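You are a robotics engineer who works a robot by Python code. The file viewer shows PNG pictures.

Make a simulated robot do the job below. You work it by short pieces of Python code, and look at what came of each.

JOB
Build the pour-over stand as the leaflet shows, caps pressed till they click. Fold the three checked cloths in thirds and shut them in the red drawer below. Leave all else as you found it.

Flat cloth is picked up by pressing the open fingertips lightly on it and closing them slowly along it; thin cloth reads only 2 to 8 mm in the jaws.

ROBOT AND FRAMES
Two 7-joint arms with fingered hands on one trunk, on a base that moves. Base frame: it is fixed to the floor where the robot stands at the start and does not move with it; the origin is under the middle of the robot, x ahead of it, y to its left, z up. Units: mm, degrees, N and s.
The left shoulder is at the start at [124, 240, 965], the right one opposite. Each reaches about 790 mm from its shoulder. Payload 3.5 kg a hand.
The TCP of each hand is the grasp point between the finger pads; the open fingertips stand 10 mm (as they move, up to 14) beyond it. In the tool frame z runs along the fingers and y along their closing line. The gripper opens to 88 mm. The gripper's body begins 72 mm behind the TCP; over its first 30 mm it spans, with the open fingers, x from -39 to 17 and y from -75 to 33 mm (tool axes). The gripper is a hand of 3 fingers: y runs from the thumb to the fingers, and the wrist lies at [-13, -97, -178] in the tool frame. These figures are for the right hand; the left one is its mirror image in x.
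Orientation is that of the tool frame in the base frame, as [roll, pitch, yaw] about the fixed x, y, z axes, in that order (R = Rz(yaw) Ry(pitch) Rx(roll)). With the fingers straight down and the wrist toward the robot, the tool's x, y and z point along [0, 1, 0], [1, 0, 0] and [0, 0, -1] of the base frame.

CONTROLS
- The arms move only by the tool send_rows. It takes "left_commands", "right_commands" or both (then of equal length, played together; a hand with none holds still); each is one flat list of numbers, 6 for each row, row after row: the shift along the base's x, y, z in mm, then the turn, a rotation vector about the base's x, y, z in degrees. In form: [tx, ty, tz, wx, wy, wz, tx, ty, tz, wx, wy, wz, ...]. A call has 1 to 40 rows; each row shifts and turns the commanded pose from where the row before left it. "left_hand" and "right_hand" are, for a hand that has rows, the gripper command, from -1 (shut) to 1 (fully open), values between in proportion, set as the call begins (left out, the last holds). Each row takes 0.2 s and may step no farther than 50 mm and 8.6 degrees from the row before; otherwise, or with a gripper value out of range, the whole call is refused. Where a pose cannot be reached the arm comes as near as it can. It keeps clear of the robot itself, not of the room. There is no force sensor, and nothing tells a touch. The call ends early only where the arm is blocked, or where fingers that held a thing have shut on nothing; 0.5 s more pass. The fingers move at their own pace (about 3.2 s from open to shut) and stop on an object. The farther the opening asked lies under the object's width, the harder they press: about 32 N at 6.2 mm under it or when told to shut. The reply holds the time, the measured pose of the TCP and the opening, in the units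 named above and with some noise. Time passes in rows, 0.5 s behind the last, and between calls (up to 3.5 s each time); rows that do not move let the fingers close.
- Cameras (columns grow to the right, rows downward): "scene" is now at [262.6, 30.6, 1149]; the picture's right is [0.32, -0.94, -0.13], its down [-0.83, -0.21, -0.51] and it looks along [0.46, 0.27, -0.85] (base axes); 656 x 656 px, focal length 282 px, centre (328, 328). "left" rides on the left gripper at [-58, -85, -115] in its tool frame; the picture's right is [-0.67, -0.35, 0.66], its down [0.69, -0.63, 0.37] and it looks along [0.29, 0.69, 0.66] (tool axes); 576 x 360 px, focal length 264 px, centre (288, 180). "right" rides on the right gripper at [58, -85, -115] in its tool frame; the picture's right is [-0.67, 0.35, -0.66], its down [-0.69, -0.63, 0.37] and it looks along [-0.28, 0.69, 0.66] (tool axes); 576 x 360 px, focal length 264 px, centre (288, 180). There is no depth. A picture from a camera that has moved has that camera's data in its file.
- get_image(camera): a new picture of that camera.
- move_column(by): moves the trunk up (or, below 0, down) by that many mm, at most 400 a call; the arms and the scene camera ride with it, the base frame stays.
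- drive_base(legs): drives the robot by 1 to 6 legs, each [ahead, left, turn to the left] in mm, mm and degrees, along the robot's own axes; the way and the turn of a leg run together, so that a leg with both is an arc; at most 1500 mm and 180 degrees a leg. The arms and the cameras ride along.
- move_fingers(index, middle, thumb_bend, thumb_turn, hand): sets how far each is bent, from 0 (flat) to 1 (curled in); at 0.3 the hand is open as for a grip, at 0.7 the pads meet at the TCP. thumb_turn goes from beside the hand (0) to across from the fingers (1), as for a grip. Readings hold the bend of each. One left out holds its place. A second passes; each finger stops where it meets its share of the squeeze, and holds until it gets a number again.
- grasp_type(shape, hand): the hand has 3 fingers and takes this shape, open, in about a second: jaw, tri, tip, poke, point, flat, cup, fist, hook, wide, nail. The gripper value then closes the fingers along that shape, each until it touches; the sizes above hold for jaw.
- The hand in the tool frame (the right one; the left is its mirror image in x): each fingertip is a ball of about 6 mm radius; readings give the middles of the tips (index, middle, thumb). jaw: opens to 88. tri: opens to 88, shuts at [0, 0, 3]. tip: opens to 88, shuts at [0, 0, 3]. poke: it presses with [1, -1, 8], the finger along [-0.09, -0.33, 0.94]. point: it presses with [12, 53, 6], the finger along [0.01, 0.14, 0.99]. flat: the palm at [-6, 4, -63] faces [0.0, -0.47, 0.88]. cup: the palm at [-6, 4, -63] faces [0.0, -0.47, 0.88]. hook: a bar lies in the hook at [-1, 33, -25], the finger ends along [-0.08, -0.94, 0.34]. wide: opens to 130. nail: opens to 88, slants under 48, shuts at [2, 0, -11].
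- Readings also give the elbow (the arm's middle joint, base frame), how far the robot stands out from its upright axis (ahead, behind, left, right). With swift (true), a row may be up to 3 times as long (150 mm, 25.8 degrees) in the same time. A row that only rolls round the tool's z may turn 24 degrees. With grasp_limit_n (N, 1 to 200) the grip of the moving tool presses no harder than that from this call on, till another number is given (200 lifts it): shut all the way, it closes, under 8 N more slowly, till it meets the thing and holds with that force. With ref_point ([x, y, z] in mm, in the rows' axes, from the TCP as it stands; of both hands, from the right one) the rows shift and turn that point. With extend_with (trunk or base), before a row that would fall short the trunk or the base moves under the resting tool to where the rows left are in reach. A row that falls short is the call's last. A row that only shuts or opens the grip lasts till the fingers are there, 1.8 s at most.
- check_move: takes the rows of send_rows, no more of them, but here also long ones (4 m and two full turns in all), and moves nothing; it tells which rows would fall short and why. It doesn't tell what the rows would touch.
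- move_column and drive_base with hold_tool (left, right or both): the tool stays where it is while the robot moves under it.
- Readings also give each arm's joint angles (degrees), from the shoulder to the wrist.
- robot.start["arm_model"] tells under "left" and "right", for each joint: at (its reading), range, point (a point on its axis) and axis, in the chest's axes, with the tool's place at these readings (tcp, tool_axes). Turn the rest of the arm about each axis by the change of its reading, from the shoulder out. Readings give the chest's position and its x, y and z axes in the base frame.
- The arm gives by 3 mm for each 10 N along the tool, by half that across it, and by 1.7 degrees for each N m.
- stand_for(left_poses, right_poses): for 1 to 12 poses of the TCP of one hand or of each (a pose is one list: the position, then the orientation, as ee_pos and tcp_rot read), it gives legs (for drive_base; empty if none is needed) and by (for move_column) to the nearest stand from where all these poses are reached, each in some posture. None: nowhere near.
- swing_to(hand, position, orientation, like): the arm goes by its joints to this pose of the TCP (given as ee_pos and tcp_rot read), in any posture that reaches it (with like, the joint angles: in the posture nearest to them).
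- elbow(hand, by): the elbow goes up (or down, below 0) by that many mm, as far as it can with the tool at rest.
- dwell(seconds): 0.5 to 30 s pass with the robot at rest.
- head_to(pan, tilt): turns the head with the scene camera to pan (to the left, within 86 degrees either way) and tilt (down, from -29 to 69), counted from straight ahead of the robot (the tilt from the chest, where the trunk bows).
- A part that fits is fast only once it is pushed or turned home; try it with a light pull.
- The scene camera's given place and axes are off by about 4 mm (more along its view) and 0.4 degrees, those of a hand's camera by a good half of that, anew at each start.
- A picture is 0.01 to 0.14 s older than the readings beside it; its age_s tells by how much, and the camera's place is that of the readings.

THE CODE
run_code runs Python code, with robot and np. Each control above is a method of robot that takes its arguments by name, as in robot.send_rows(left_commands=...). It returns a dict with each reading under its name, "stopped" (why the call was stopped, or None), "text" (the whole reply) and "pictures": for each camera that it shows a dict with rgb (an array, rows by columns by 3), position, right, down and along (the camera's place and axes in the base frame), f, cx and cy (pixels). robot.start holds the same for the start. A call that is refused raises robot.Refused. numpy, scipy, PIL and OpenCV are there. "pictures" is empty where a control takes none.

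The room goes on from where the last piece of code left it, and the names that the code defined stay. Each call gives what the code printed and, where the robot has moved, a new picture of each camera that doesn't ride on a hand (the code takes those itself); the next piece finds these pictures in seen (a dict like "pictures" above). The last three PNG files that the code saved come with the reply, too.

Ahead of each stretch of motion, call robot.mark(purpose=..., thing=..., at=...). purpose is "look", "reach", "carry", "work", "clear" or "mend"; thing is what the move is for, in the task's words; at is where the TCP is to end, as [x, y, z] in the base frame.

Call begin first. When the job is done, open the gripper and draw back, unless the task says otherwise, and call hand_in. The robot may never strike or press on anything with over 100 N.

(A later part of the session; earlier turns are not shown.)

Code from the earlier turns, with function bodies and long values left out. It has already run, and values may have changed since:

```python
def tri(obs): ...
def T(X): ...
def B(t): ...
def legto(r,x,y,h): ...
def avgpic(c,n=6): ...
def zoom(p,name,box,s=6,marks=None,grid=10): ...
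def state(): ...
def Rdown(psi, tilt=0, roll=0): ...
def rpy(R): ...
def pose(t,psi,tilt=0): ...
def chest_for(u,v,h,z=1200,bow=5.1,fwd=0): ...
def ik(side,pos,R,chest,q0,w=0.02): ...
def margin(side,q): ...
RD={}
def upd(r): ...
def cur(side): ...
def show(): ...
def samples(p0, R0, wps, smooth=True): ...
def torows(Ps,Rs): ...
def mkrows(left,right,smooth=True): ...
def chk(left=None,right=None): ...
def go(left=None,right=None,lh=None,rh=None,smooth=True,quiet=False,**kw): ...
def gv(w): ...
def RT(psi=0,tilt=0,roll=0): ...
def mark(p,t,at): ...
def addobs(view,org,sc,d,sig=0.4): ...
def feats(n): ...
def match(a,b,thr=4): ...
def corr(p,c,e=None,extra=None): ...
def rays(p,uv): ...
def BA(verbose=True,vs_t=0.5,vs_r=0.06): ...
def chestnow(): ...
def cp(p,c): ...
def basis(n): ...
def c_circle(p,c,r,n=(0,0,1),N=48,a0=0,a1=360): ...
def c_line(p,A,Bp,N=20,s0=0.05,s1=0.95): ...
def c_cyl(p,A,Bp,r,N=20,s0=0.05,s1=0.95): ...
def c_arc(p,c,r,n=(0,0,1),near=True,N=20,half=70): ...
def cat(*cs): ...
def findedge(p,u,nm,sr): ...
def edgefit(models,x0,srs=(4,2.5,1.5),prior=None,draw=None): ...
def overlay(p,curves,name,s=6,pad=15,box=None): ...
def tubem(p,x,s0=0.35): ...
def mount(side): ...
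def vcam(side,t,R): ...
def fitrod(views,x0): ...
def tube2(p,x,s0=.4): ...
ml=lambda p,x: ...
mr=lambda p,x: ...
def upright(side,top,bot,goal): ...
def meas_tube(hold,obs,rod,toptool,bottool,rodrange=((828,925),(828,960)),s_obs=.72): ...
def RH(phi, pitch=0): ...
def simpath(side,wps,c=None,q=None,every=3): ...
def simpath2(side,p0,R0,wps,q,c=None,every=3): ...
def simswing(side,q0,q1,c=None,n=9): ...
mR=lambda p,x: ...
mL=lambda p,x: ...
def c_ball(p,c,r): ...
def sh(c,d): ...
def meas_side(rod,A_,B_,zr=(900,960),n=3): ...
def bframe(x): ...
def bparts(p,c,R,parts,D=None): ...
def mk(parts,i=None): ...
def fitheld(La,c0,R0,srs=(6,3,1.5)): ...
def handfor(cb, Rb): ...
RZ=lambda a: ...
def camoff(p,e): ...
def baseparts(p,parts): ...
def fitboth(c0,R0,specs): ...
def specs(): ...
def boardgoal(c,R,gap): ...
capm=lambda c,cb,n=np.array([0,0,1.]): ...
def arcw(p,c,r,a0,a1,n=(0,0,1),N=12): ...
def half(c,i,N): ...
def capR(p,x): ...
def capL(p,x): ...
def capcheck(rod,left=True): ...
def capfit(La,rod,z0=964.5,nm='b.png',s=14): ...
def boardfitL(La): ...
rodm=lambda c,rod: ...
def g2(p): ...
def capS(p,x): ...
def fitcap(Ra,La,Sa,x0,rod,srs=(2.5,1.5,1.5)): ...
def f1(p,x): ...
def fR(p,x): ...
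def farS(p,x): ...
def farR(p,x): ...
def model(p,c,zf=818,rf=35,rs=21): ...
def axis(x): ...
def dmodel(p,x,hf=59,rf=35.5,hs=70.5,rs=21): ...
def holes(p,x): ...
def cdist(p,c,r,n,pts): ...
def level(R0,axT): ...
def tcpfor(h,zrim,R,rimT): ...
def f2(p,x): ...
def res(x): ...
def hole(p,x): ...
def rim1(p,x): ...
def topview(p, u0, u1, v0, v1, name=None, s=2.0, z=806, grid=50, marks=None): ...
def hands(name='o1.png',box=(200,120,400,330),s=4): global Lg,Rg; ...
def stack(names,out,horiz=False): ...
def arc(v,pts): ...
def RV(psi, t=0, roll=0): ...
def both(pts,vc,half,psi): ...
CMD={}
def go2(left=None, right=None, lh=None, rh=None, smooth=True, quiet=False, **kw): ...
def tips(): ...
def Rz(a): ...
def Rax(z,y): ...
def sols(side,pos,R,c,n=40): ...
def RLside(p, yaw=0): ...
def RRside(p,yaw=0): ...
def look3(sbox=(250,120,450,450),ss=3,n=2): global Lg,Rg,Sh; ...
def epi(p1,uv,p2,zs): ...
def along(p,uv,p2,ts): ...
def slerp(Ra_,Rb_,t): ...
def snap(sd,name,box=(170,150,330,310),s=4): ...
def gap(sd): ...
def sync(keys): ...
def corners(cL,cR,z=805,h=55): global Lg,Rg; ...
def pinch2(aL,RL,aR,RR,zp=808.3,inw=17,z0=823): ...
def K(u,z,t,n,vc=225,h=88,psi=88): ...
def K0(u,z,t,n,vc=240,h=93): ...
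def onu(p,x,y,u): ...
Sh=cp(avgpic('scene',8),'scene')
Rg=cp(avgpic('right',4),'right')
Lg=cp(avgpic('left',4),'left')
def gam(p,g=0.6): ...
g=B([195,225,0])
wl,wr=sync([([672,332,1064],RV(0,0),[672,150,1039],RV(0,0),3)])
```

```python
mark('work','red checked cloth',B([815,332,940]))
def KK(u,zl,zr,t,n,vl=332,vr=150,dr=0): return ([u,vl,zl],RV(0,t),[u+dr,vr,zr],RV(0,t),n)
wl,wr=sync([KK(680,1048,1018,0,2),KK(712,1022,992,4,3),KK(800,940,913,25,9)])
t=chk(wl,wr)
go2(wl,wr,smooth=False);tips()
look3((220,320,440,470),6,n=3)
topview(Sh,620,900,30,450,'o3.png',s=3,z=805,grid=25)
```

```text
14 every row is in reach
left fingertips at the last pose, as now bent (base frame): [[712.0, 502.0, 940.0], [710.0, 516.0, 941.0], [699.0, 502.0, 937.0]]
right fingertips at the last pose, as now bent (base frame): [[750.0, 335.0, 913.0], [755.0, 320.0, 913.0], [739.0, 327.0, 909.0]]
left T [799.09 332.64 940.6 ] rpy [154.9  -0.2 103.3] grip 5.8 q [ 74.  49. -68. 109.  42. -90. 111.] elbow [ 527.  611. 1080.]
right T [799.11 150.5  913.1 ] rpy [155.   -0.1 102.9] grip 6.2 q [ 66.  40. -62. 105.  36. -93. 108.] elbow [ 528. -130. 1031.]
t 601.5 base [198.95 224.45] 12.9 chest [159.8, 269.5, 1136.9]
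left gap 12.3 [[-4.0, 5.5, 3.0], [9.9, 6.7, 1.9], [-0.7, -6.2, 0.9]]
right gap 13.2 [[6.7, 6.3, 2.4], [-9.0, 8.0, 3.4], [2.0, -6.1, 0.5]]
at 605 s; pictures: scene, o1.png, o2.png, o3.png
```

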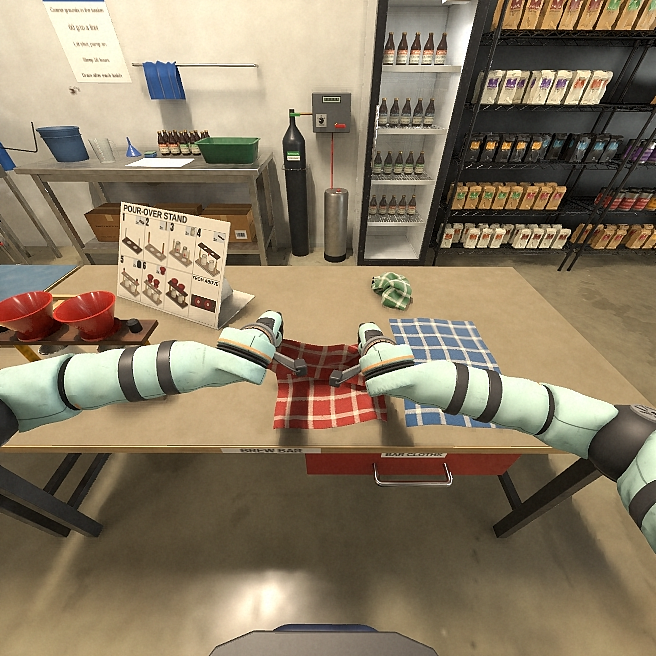

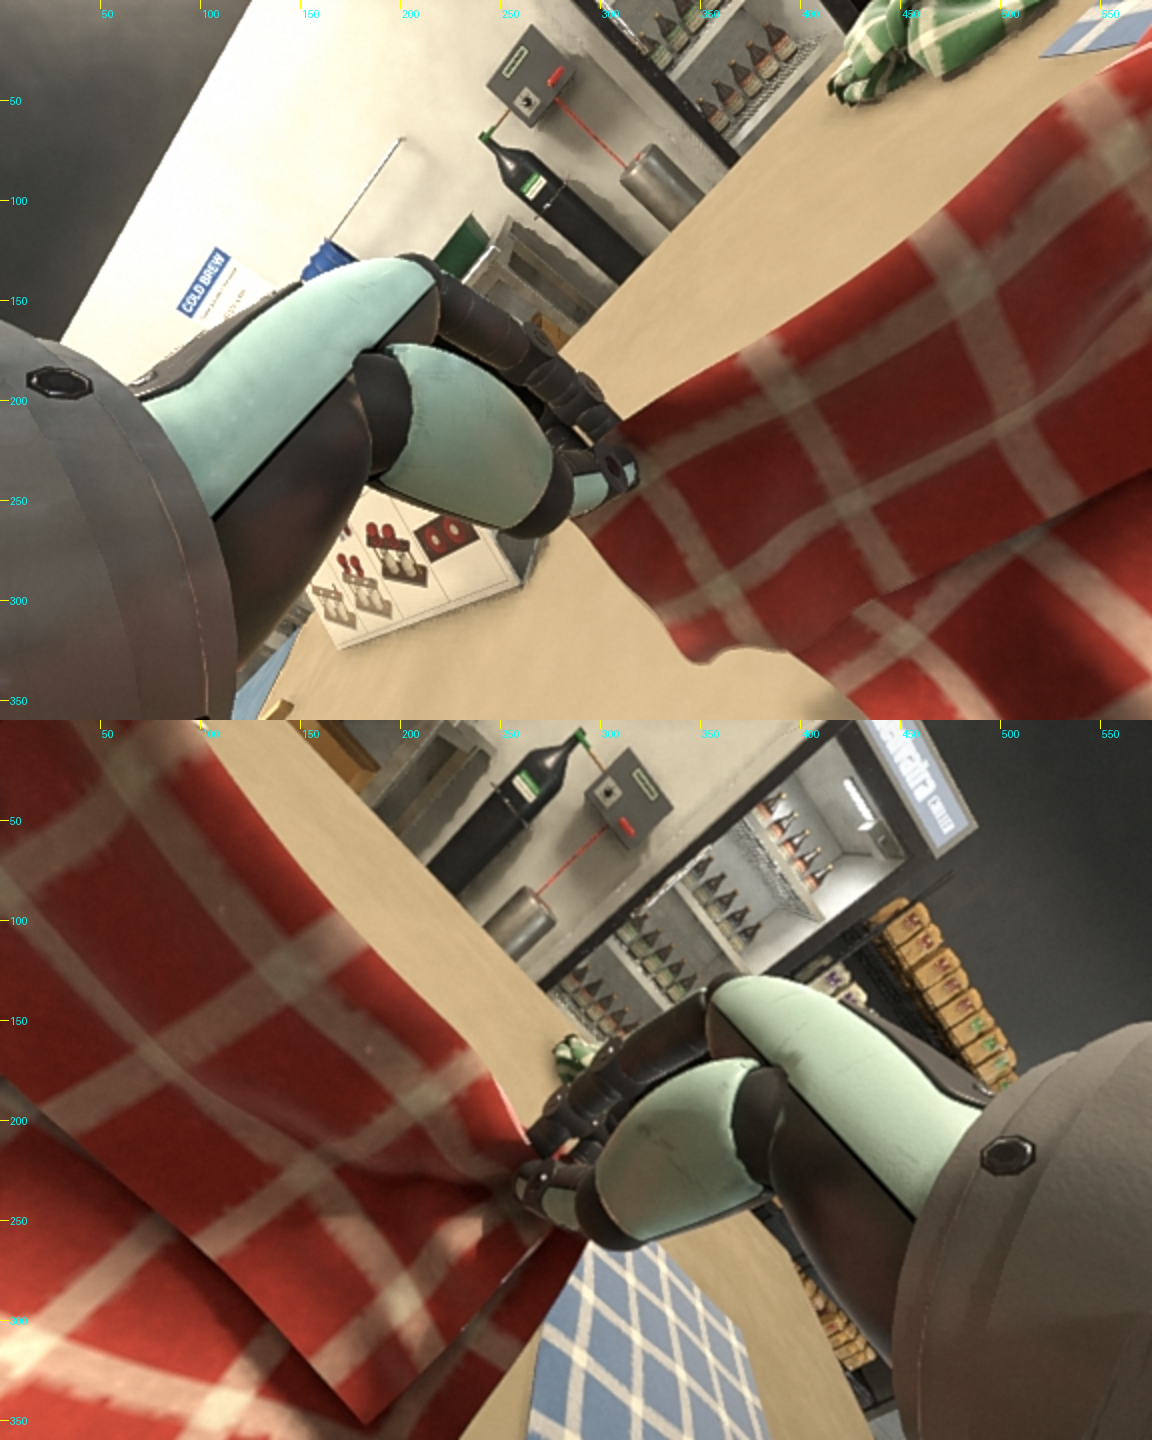

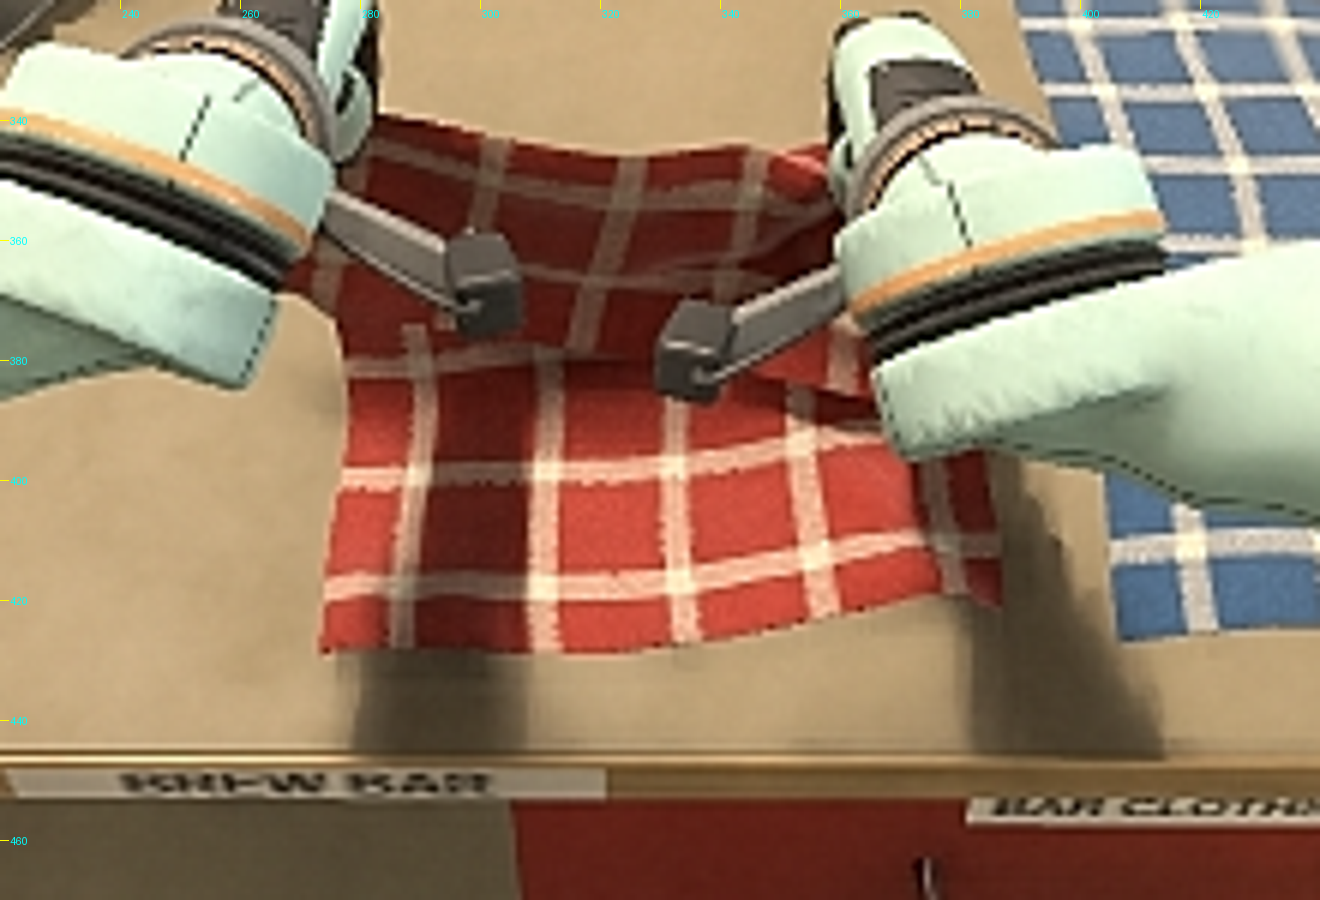

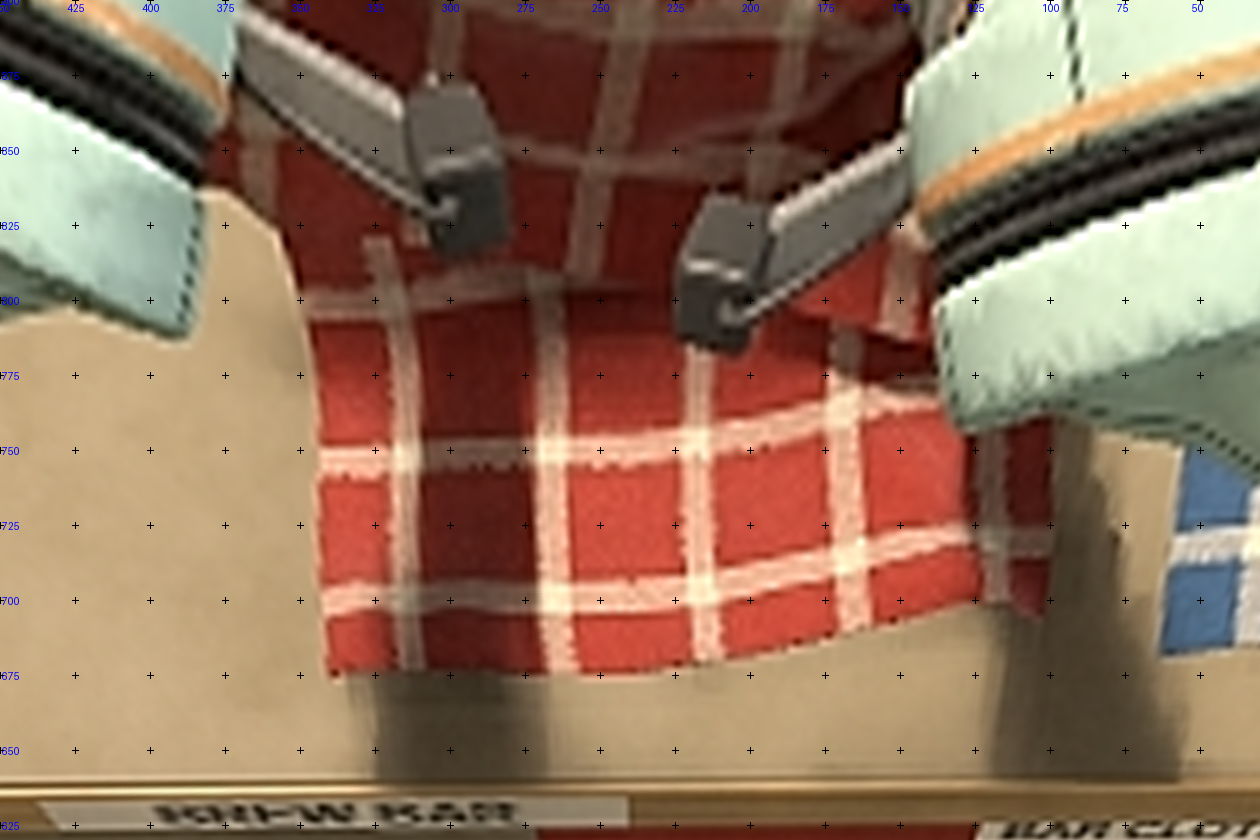

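```python
mark('work','red checked cloth',B([683,318,826]))
wl,wr=sync([KK(797,912,894,32,3,331,149,1),KK(742,868,860,38,5,325,143,12),KK(683,826,826,40,6,318,137,25)])
t=chk(wl,wr)
if 'every row' in t:
    go2(wl,wr,smooth=False);tips()
    look3((220,340,440,490),6,n=3)
    topview(Sh,620,900,30,450,'o3.png',s=3,z=812,grid=25)
```

```text
14 every row is in reach
left fingertips at the last pose, as now bent (base frame): [[600.0, 461.0, 828.0], [598.0, 475.0, 829.0], [590.0, 462.0, 821.0]]
right fingertips at the last pose, as now bent (base frame): [[664.0, 300.0, 827.0], [669.0, 285.0, 829.0], [655.0, 293.0, 821.0]]
left T [682.13 317.15 826.9 ] rpy [140.2   0.1 103.2] grip 5.8 q [  49.   41.  -79.  118.    2. -105.  130.] elbow [462. 610. 958.]
right T [707.76 136.95 826.2 ] rpy [140.   -0.1 103.1] grip 6.2 q [ 47.  40. -74. 114.  -1. -98. 124.] elbow [ 460. -153.  951.]
t 609.1 base [198.95 224.45] 12.9 chest [158.7, 269.1, 1137.7]
left gap 12.4 [[-3.2, 5.8, 1.7], [9.9, 6.7, 1.9], [-0.7, -6.2, 0.9]]
right gap 13.2 [[6.7, 6.3, 2.4], [-9.0, 8.0, 3.4], [2.0, -6.1, 0.5]]
at 611 s; pictures: scene, o1.png, o2.png, o3.png
```

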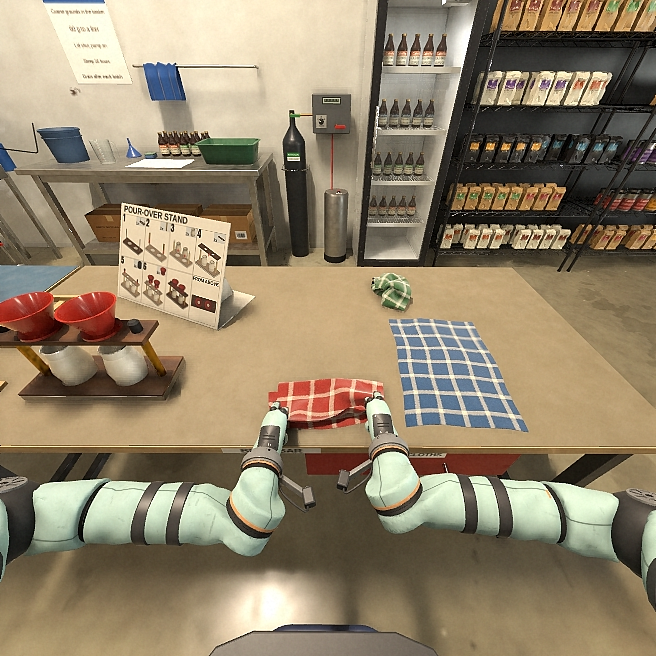

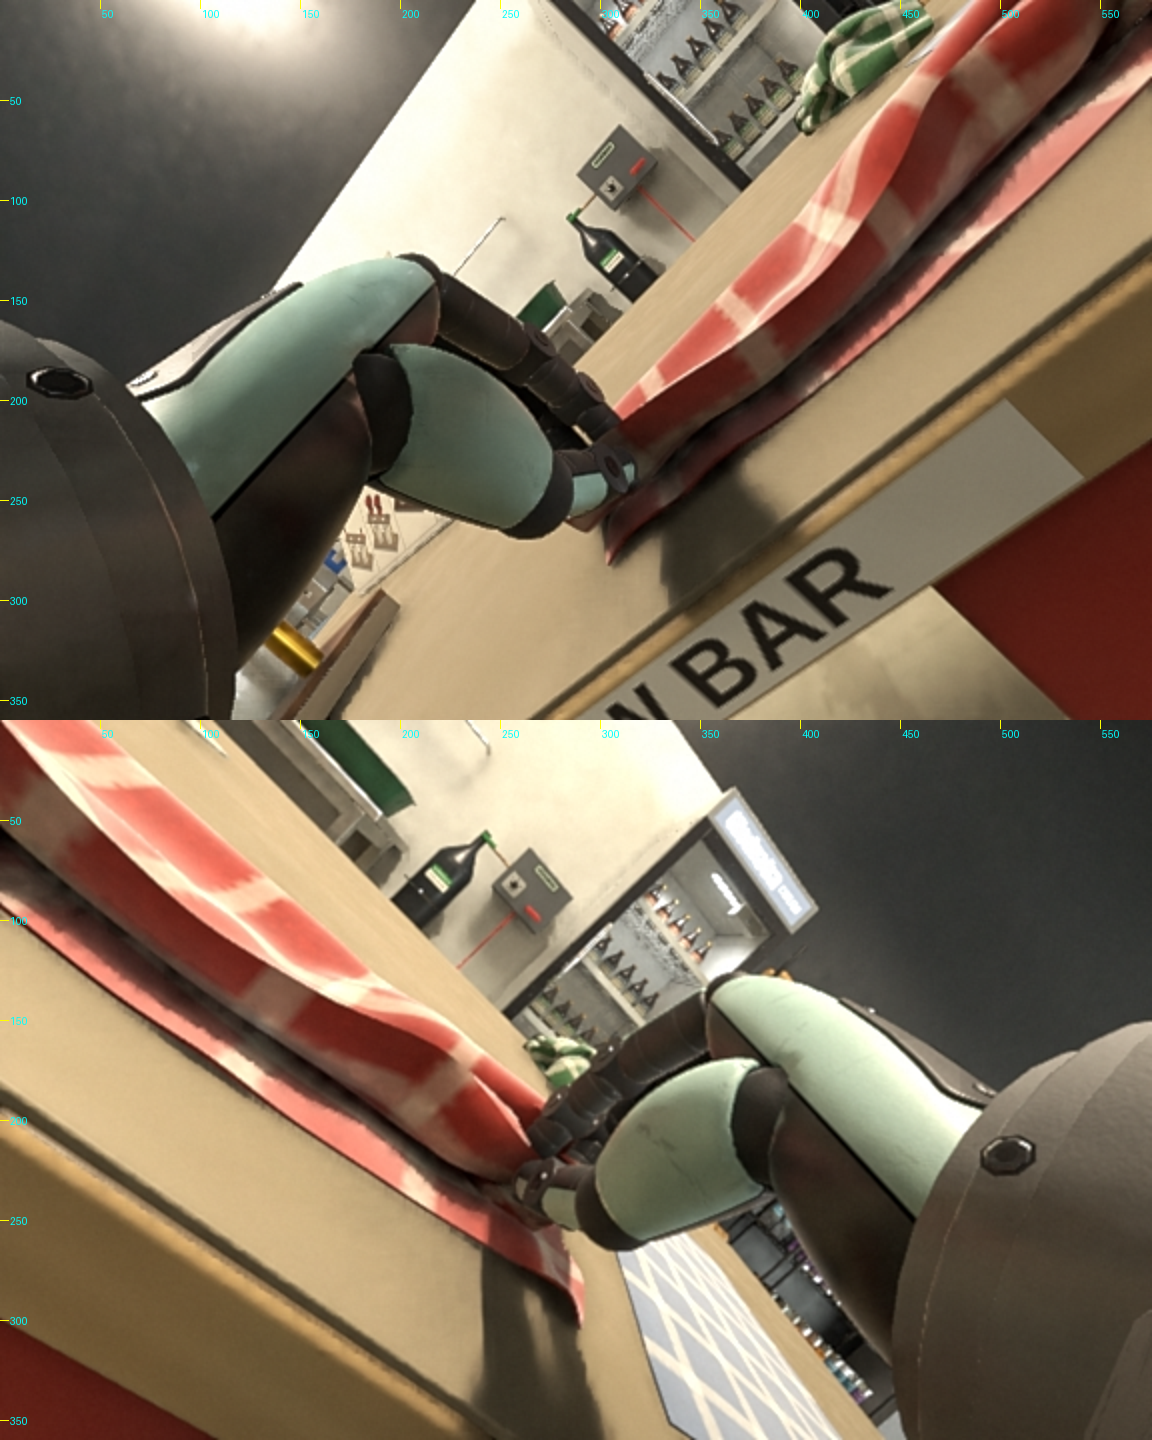

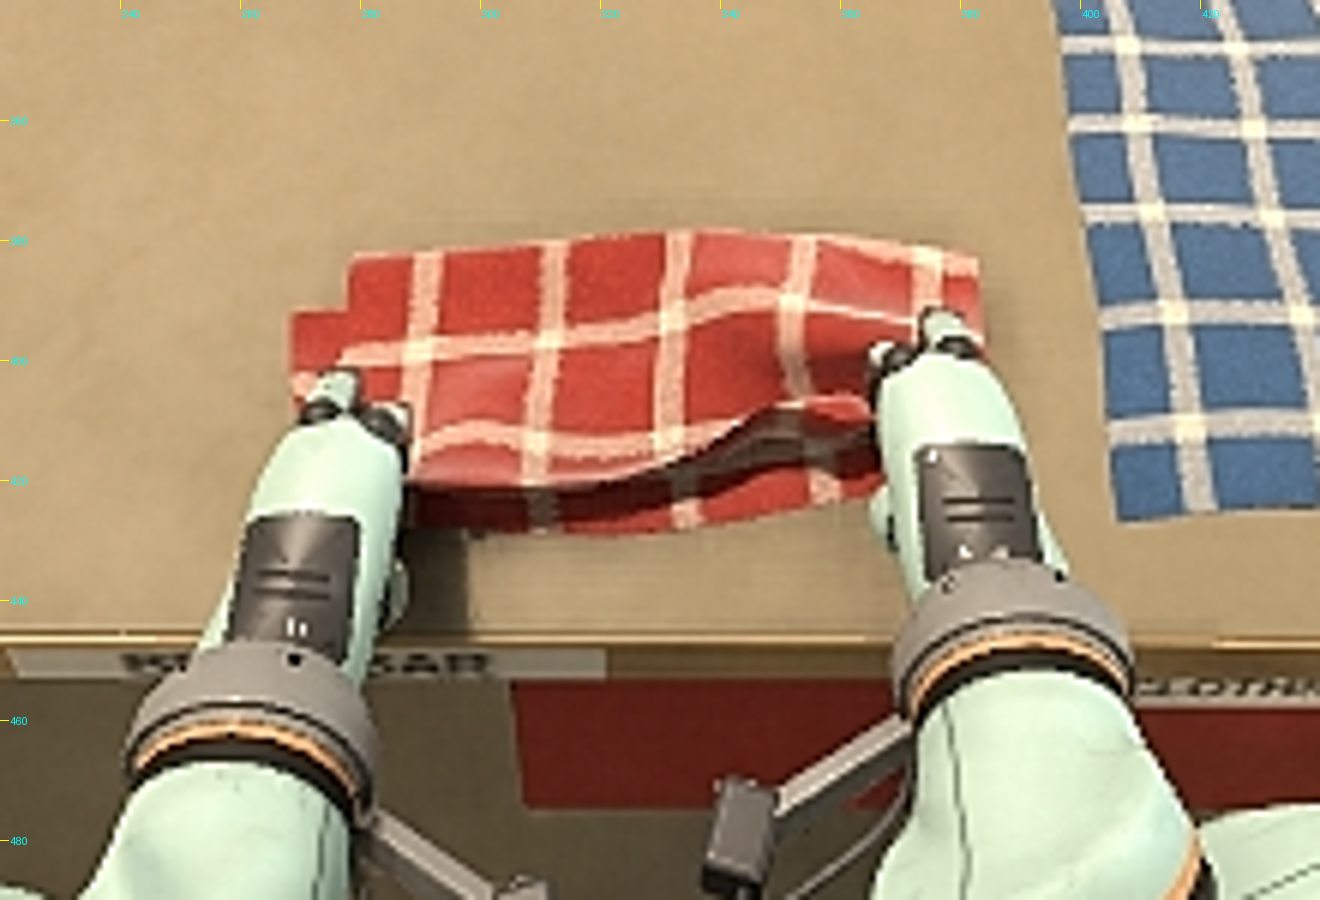

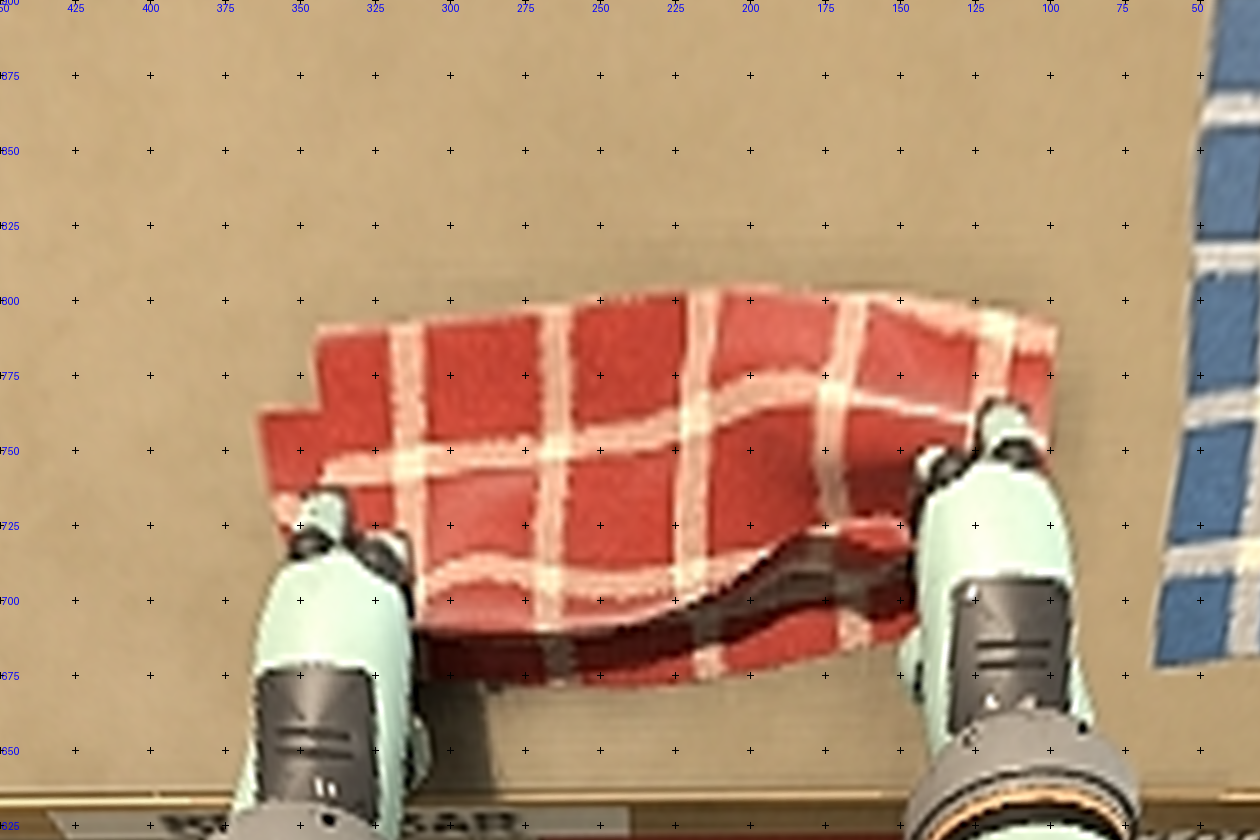

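```python
wl,wr=sync([KK(680,823,823,40,3,315,133,14)])
go2(wl,wr,smooth=False,quiet=True)
mark('clear','red checked cloth',B([640,315,880]))
wl,wr=sync([KK(678,826,826,40,3,315,133,14),KK(672,828,828,40,2,315,133,14)])
go2(wl,wr,lh=gv(26),rh=gv(26),smooth=False,quiet=True);tips()
wl,wr=sync([KK(645,842,842,40,2,315,133,14),KK(650,890,890,25,3,315,133,8)])
go2(wl,wr,smooth=False)
look3((220,340,440,490),6,n=3)
topview(Sh,620,900,30,450,'o3.png',s=3,z=812,grid=25)
```

```text
left gap 38.6 [[-4.4, 18.4, 2.7], [9.6, 18.9, 4.6], [0.4, -20.0, 3.1]]
right gap 38.8 [[5.1, 19.3, 2.8], [-8.8, 18.3, 2.5], [0.2, -20.0, 2.0]]
left T [649.01 314.69 890.4 ] rpy [154.9  -0.1 102.9] grip 25.1 q [  48.   40.  -62.  134.   33. -120.  119.] elbow [465. 609. 959.]
right T [657.15 133.02 890.2 ] rpy [155.1  -0.1 103.2] grip 26.2 q [  45.   40.  -57.  133.   31. -117.  114.] elbow [ 455. -157.  948.]
t 615.0 base [198.95 224.45] 12.9 chest [158.8, 269.1, 1136.8]
at 615 s; pictures: scene, o1.png, o2.png, o3.png
```

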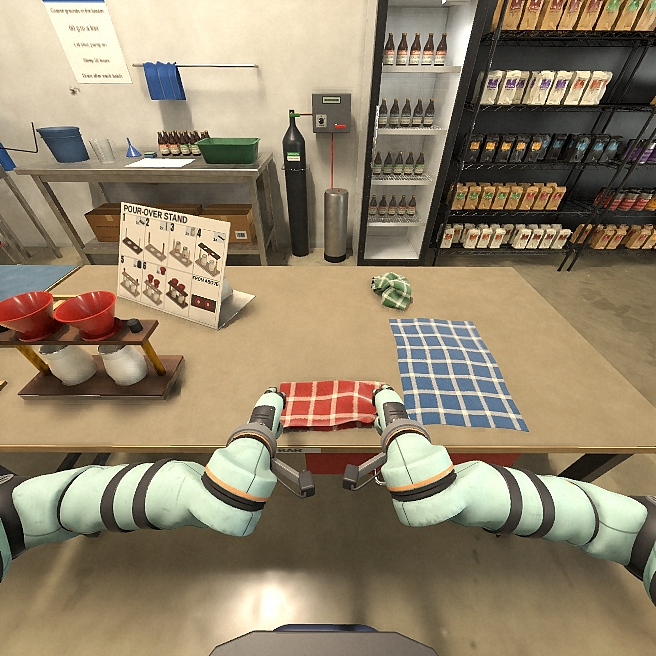

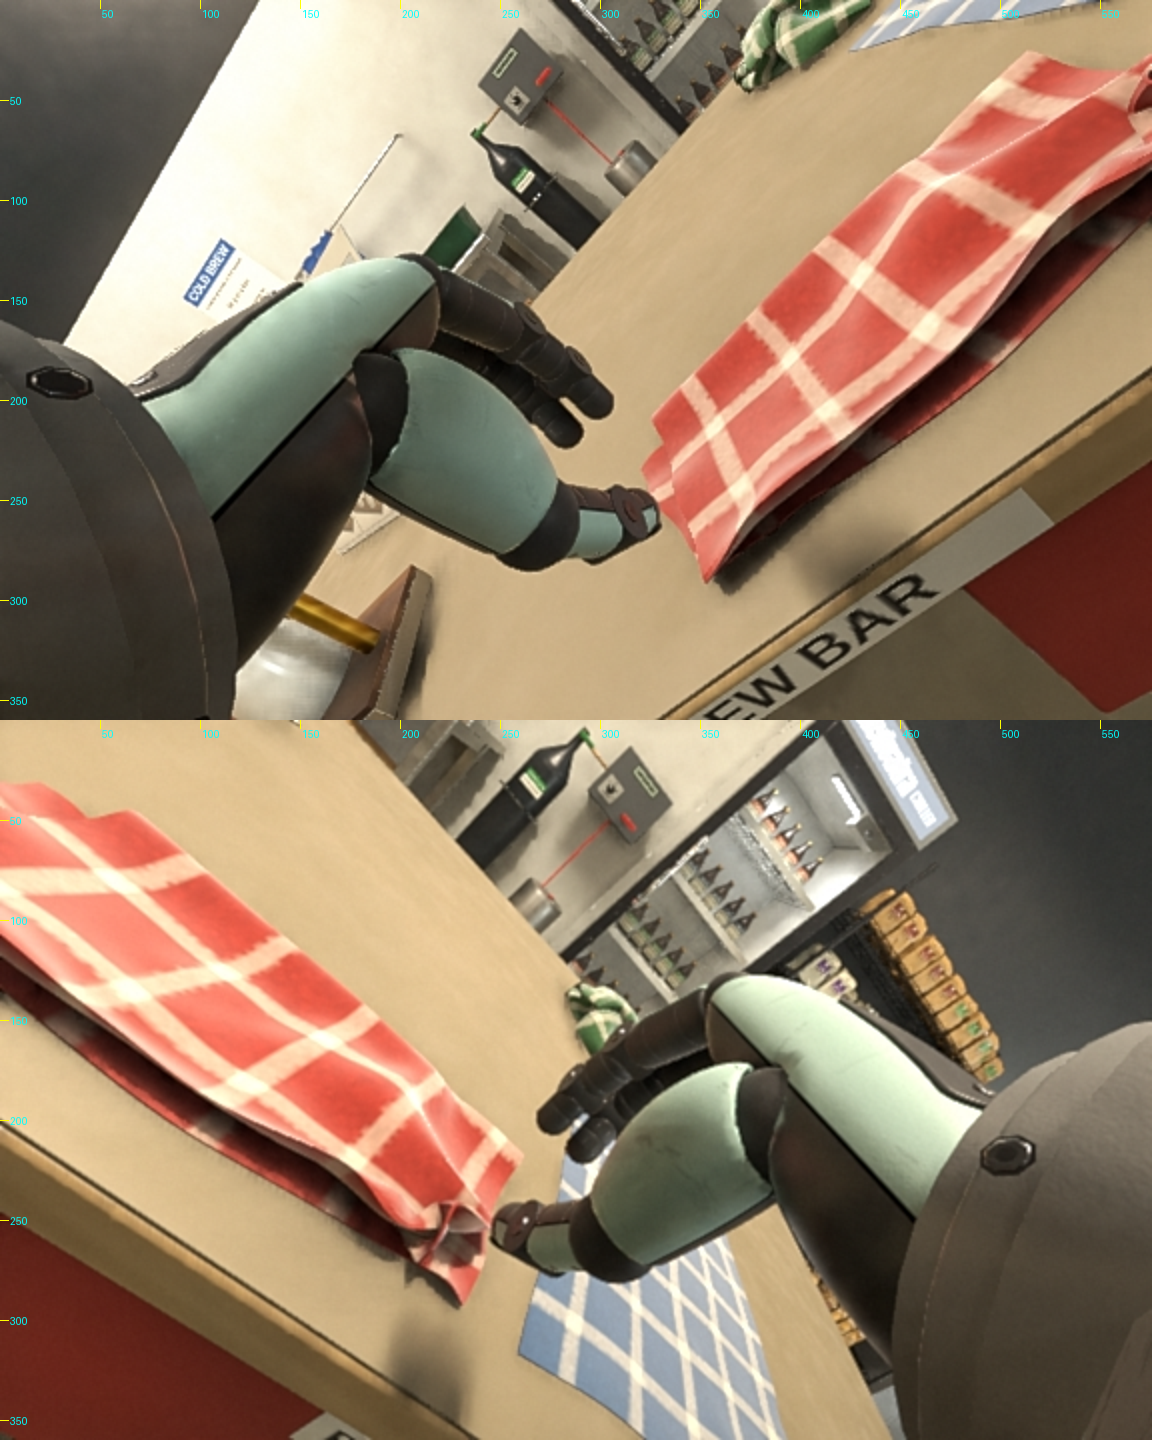

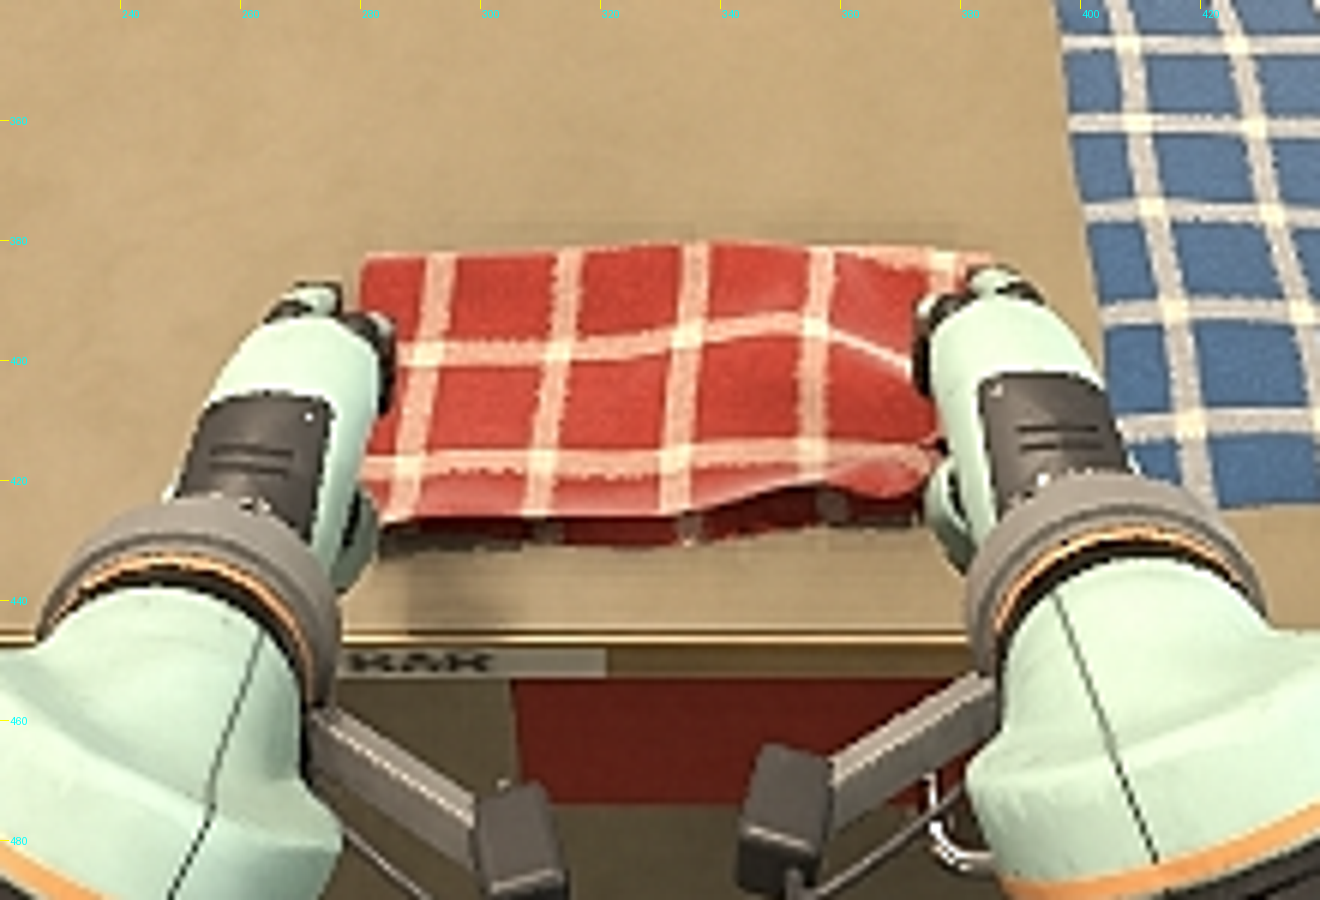

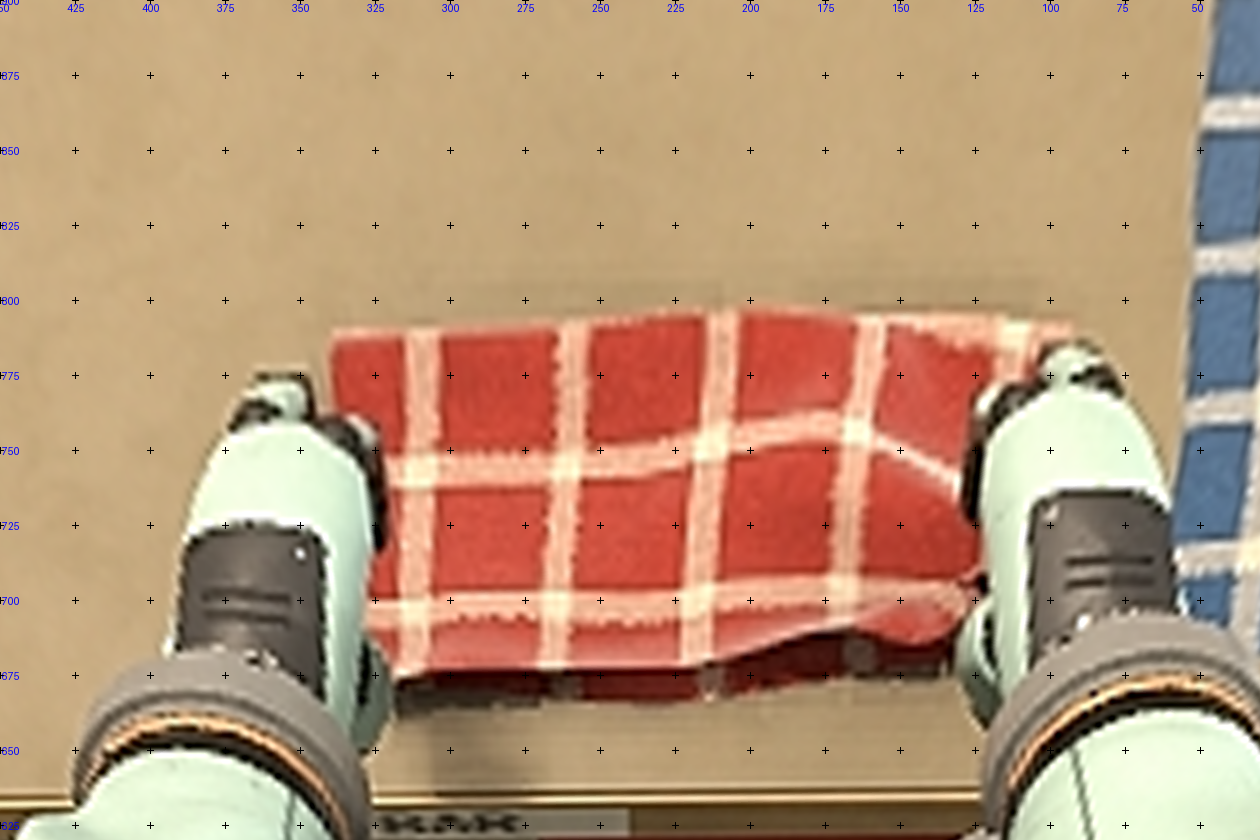

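```python
mark('reach','blue checked cloth',B([800,27,850]))
g=B([212,-66,0])
upd(robot.drive_base(legs=[legto(RD,g[0],g[1],13.1)]));CMD.clear();show()
Sh=cp(avgpic('scene',4),'scene')
topview(Sh,620,1100,-260,420,'o1.png',s=2.2,z=805,grid=25)
zoom(Sh,'o2.png',(150,260,450,460),5,grid=20)
```

```text
left T [664.2   23.47 890.8 ] rpy [155.   -0.2 103. ] grip 25.1 q [  48.   40.  -62.  134.   33. -120.  119.] elbow [481. 319. 959.]
right T [ 672.49 -158.44  889.8 ] rpy [155.   -0.2 103.1] grip 26.2 q [  45.   40.  -57.  133.   31. -117.  114.] elbow [ 470. -448.  948.]
t 617.4 base [212.18 -65.91] 13.2 chest [239.5, -11.0, 1136.9]
at 617 s; pictures: scene, o1.png, o2.png
```

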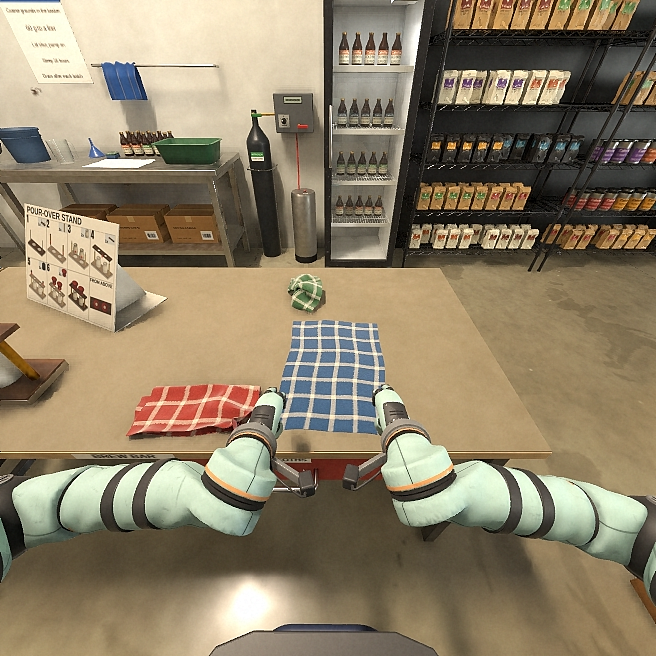

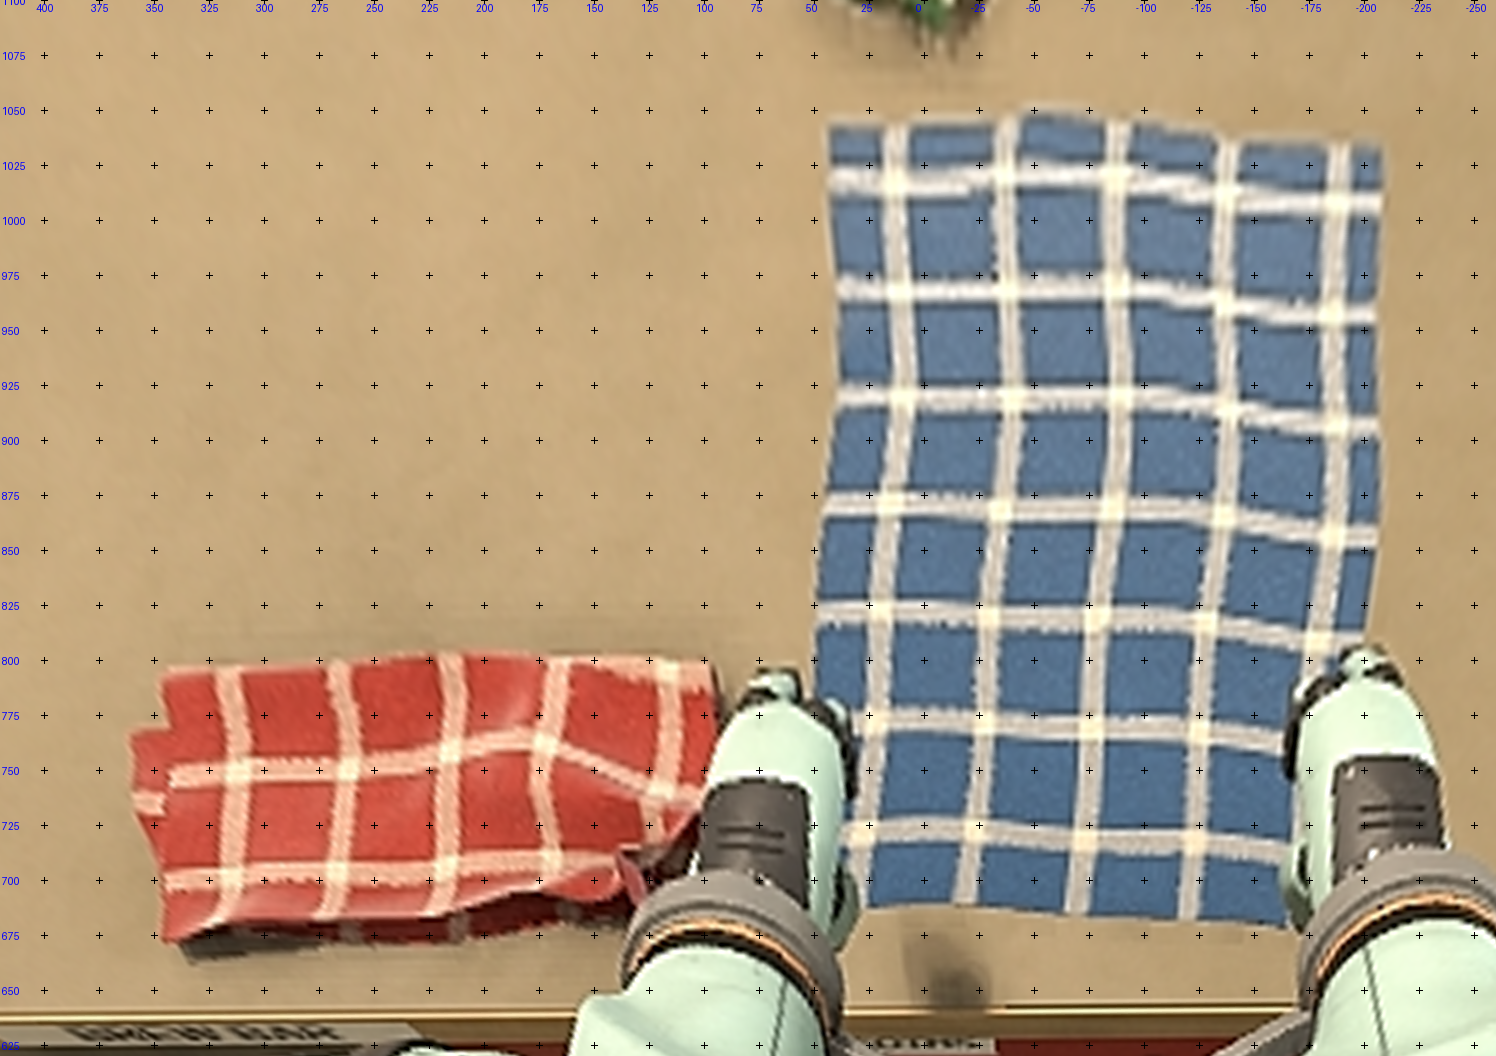

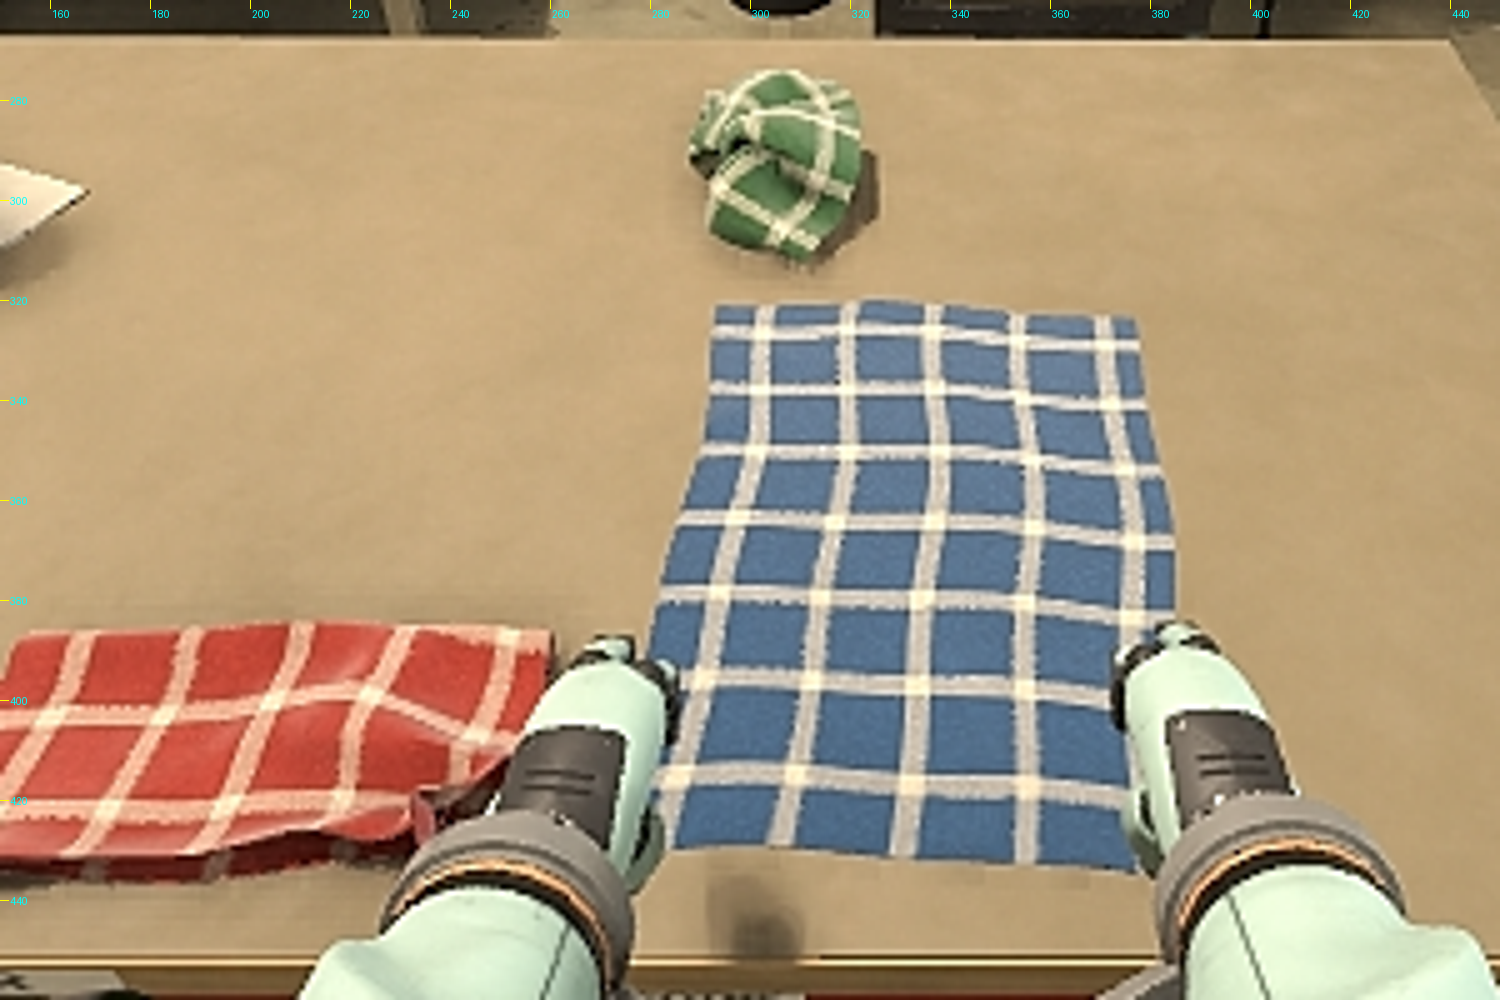

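```python
aL=[809,18];aR=[801,-168];Rb=RV(-2.5)
mark('reach','blue checked cloth',B([*aL,808]))
wl=[(B([*aL,850]),Rb,28)];wr=[(B([*aR,850]),Rb,24)]
go2(wl,wr,lh=gv(39),rh=gv(39),quiet=True)
pinch2(aL,Rb,aR,Rb,inw=0)
mark('work','blue checked cloth',B([*aL,850]))
wl,wr=sync([([809,17,850],Rb,[801,-167,850],Rb,4)])
go2(wl,wr,smooth=False);tips()
look3((240,300,440,460),6)
```

```text
pressed [808.65  19.01 811.4 ] [ 800.77 -166.63  810.3 ] 51.4 51.1
half 21.3 18.8
left T [809.22  18.78 809.9 ] rpy [179.6   0.  100.7] grip 12.0 q [ 63.  33. -58.  86.  54. -83.  86.] elbow [ 539.  267. 1002.]
right T [ 800.7  -166.51  809.2 ] rpy [179.9   0.1 100.6] grip 10.8 q [ 58.  34. -52.  89.  52. -91.  90.] elbow [ 525. -403.  983.]
t 624.3 base [212.23 -65.71] 13.2 chest [239.3, -9.7, 1137.0]
left gap 13.6 [[-4.1, 8.1, 2.2], [8.3, 9.2, 2.5], [-1.1, -4.9, 0.0]]
right gap 15.1 [[4.3, 7.8, 1.4], [-8.8, 9.2, 2.0], [0.8, -6.6, 0.1]]
left T [808.69  18.29 849.8 ] rpy [179.8   0.  100.7] grip 9.2 q [ 66.  35. -57.  90.  60. -89.  88.] elbow [ 546.  272. 1022.]
right T [ 801.02 -165.56  849.9 ] rpy [-180.     0.1  100.6] grip 10.6 q [ 61.  35. -50.  93.  59. -97.  92.] elbow [ 534. -407. 1001.]
t 625.8 base [212.23 -65.71] 13.2 chest [240.4, -9.5, 1137.2]
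left gap 12.8 [[-4.4, 7.4, 2.0], [8.4, 8.3, 1.9], [-1.1, -4.9, 0.0]]
right gap 12.4 [[5.2, 6.4, 2.1], [-8.8, 9.2, 2.0], [1.4, -4.6, -0.5]]
at 626 s; pictures: scene, o1.png, o2.png
```

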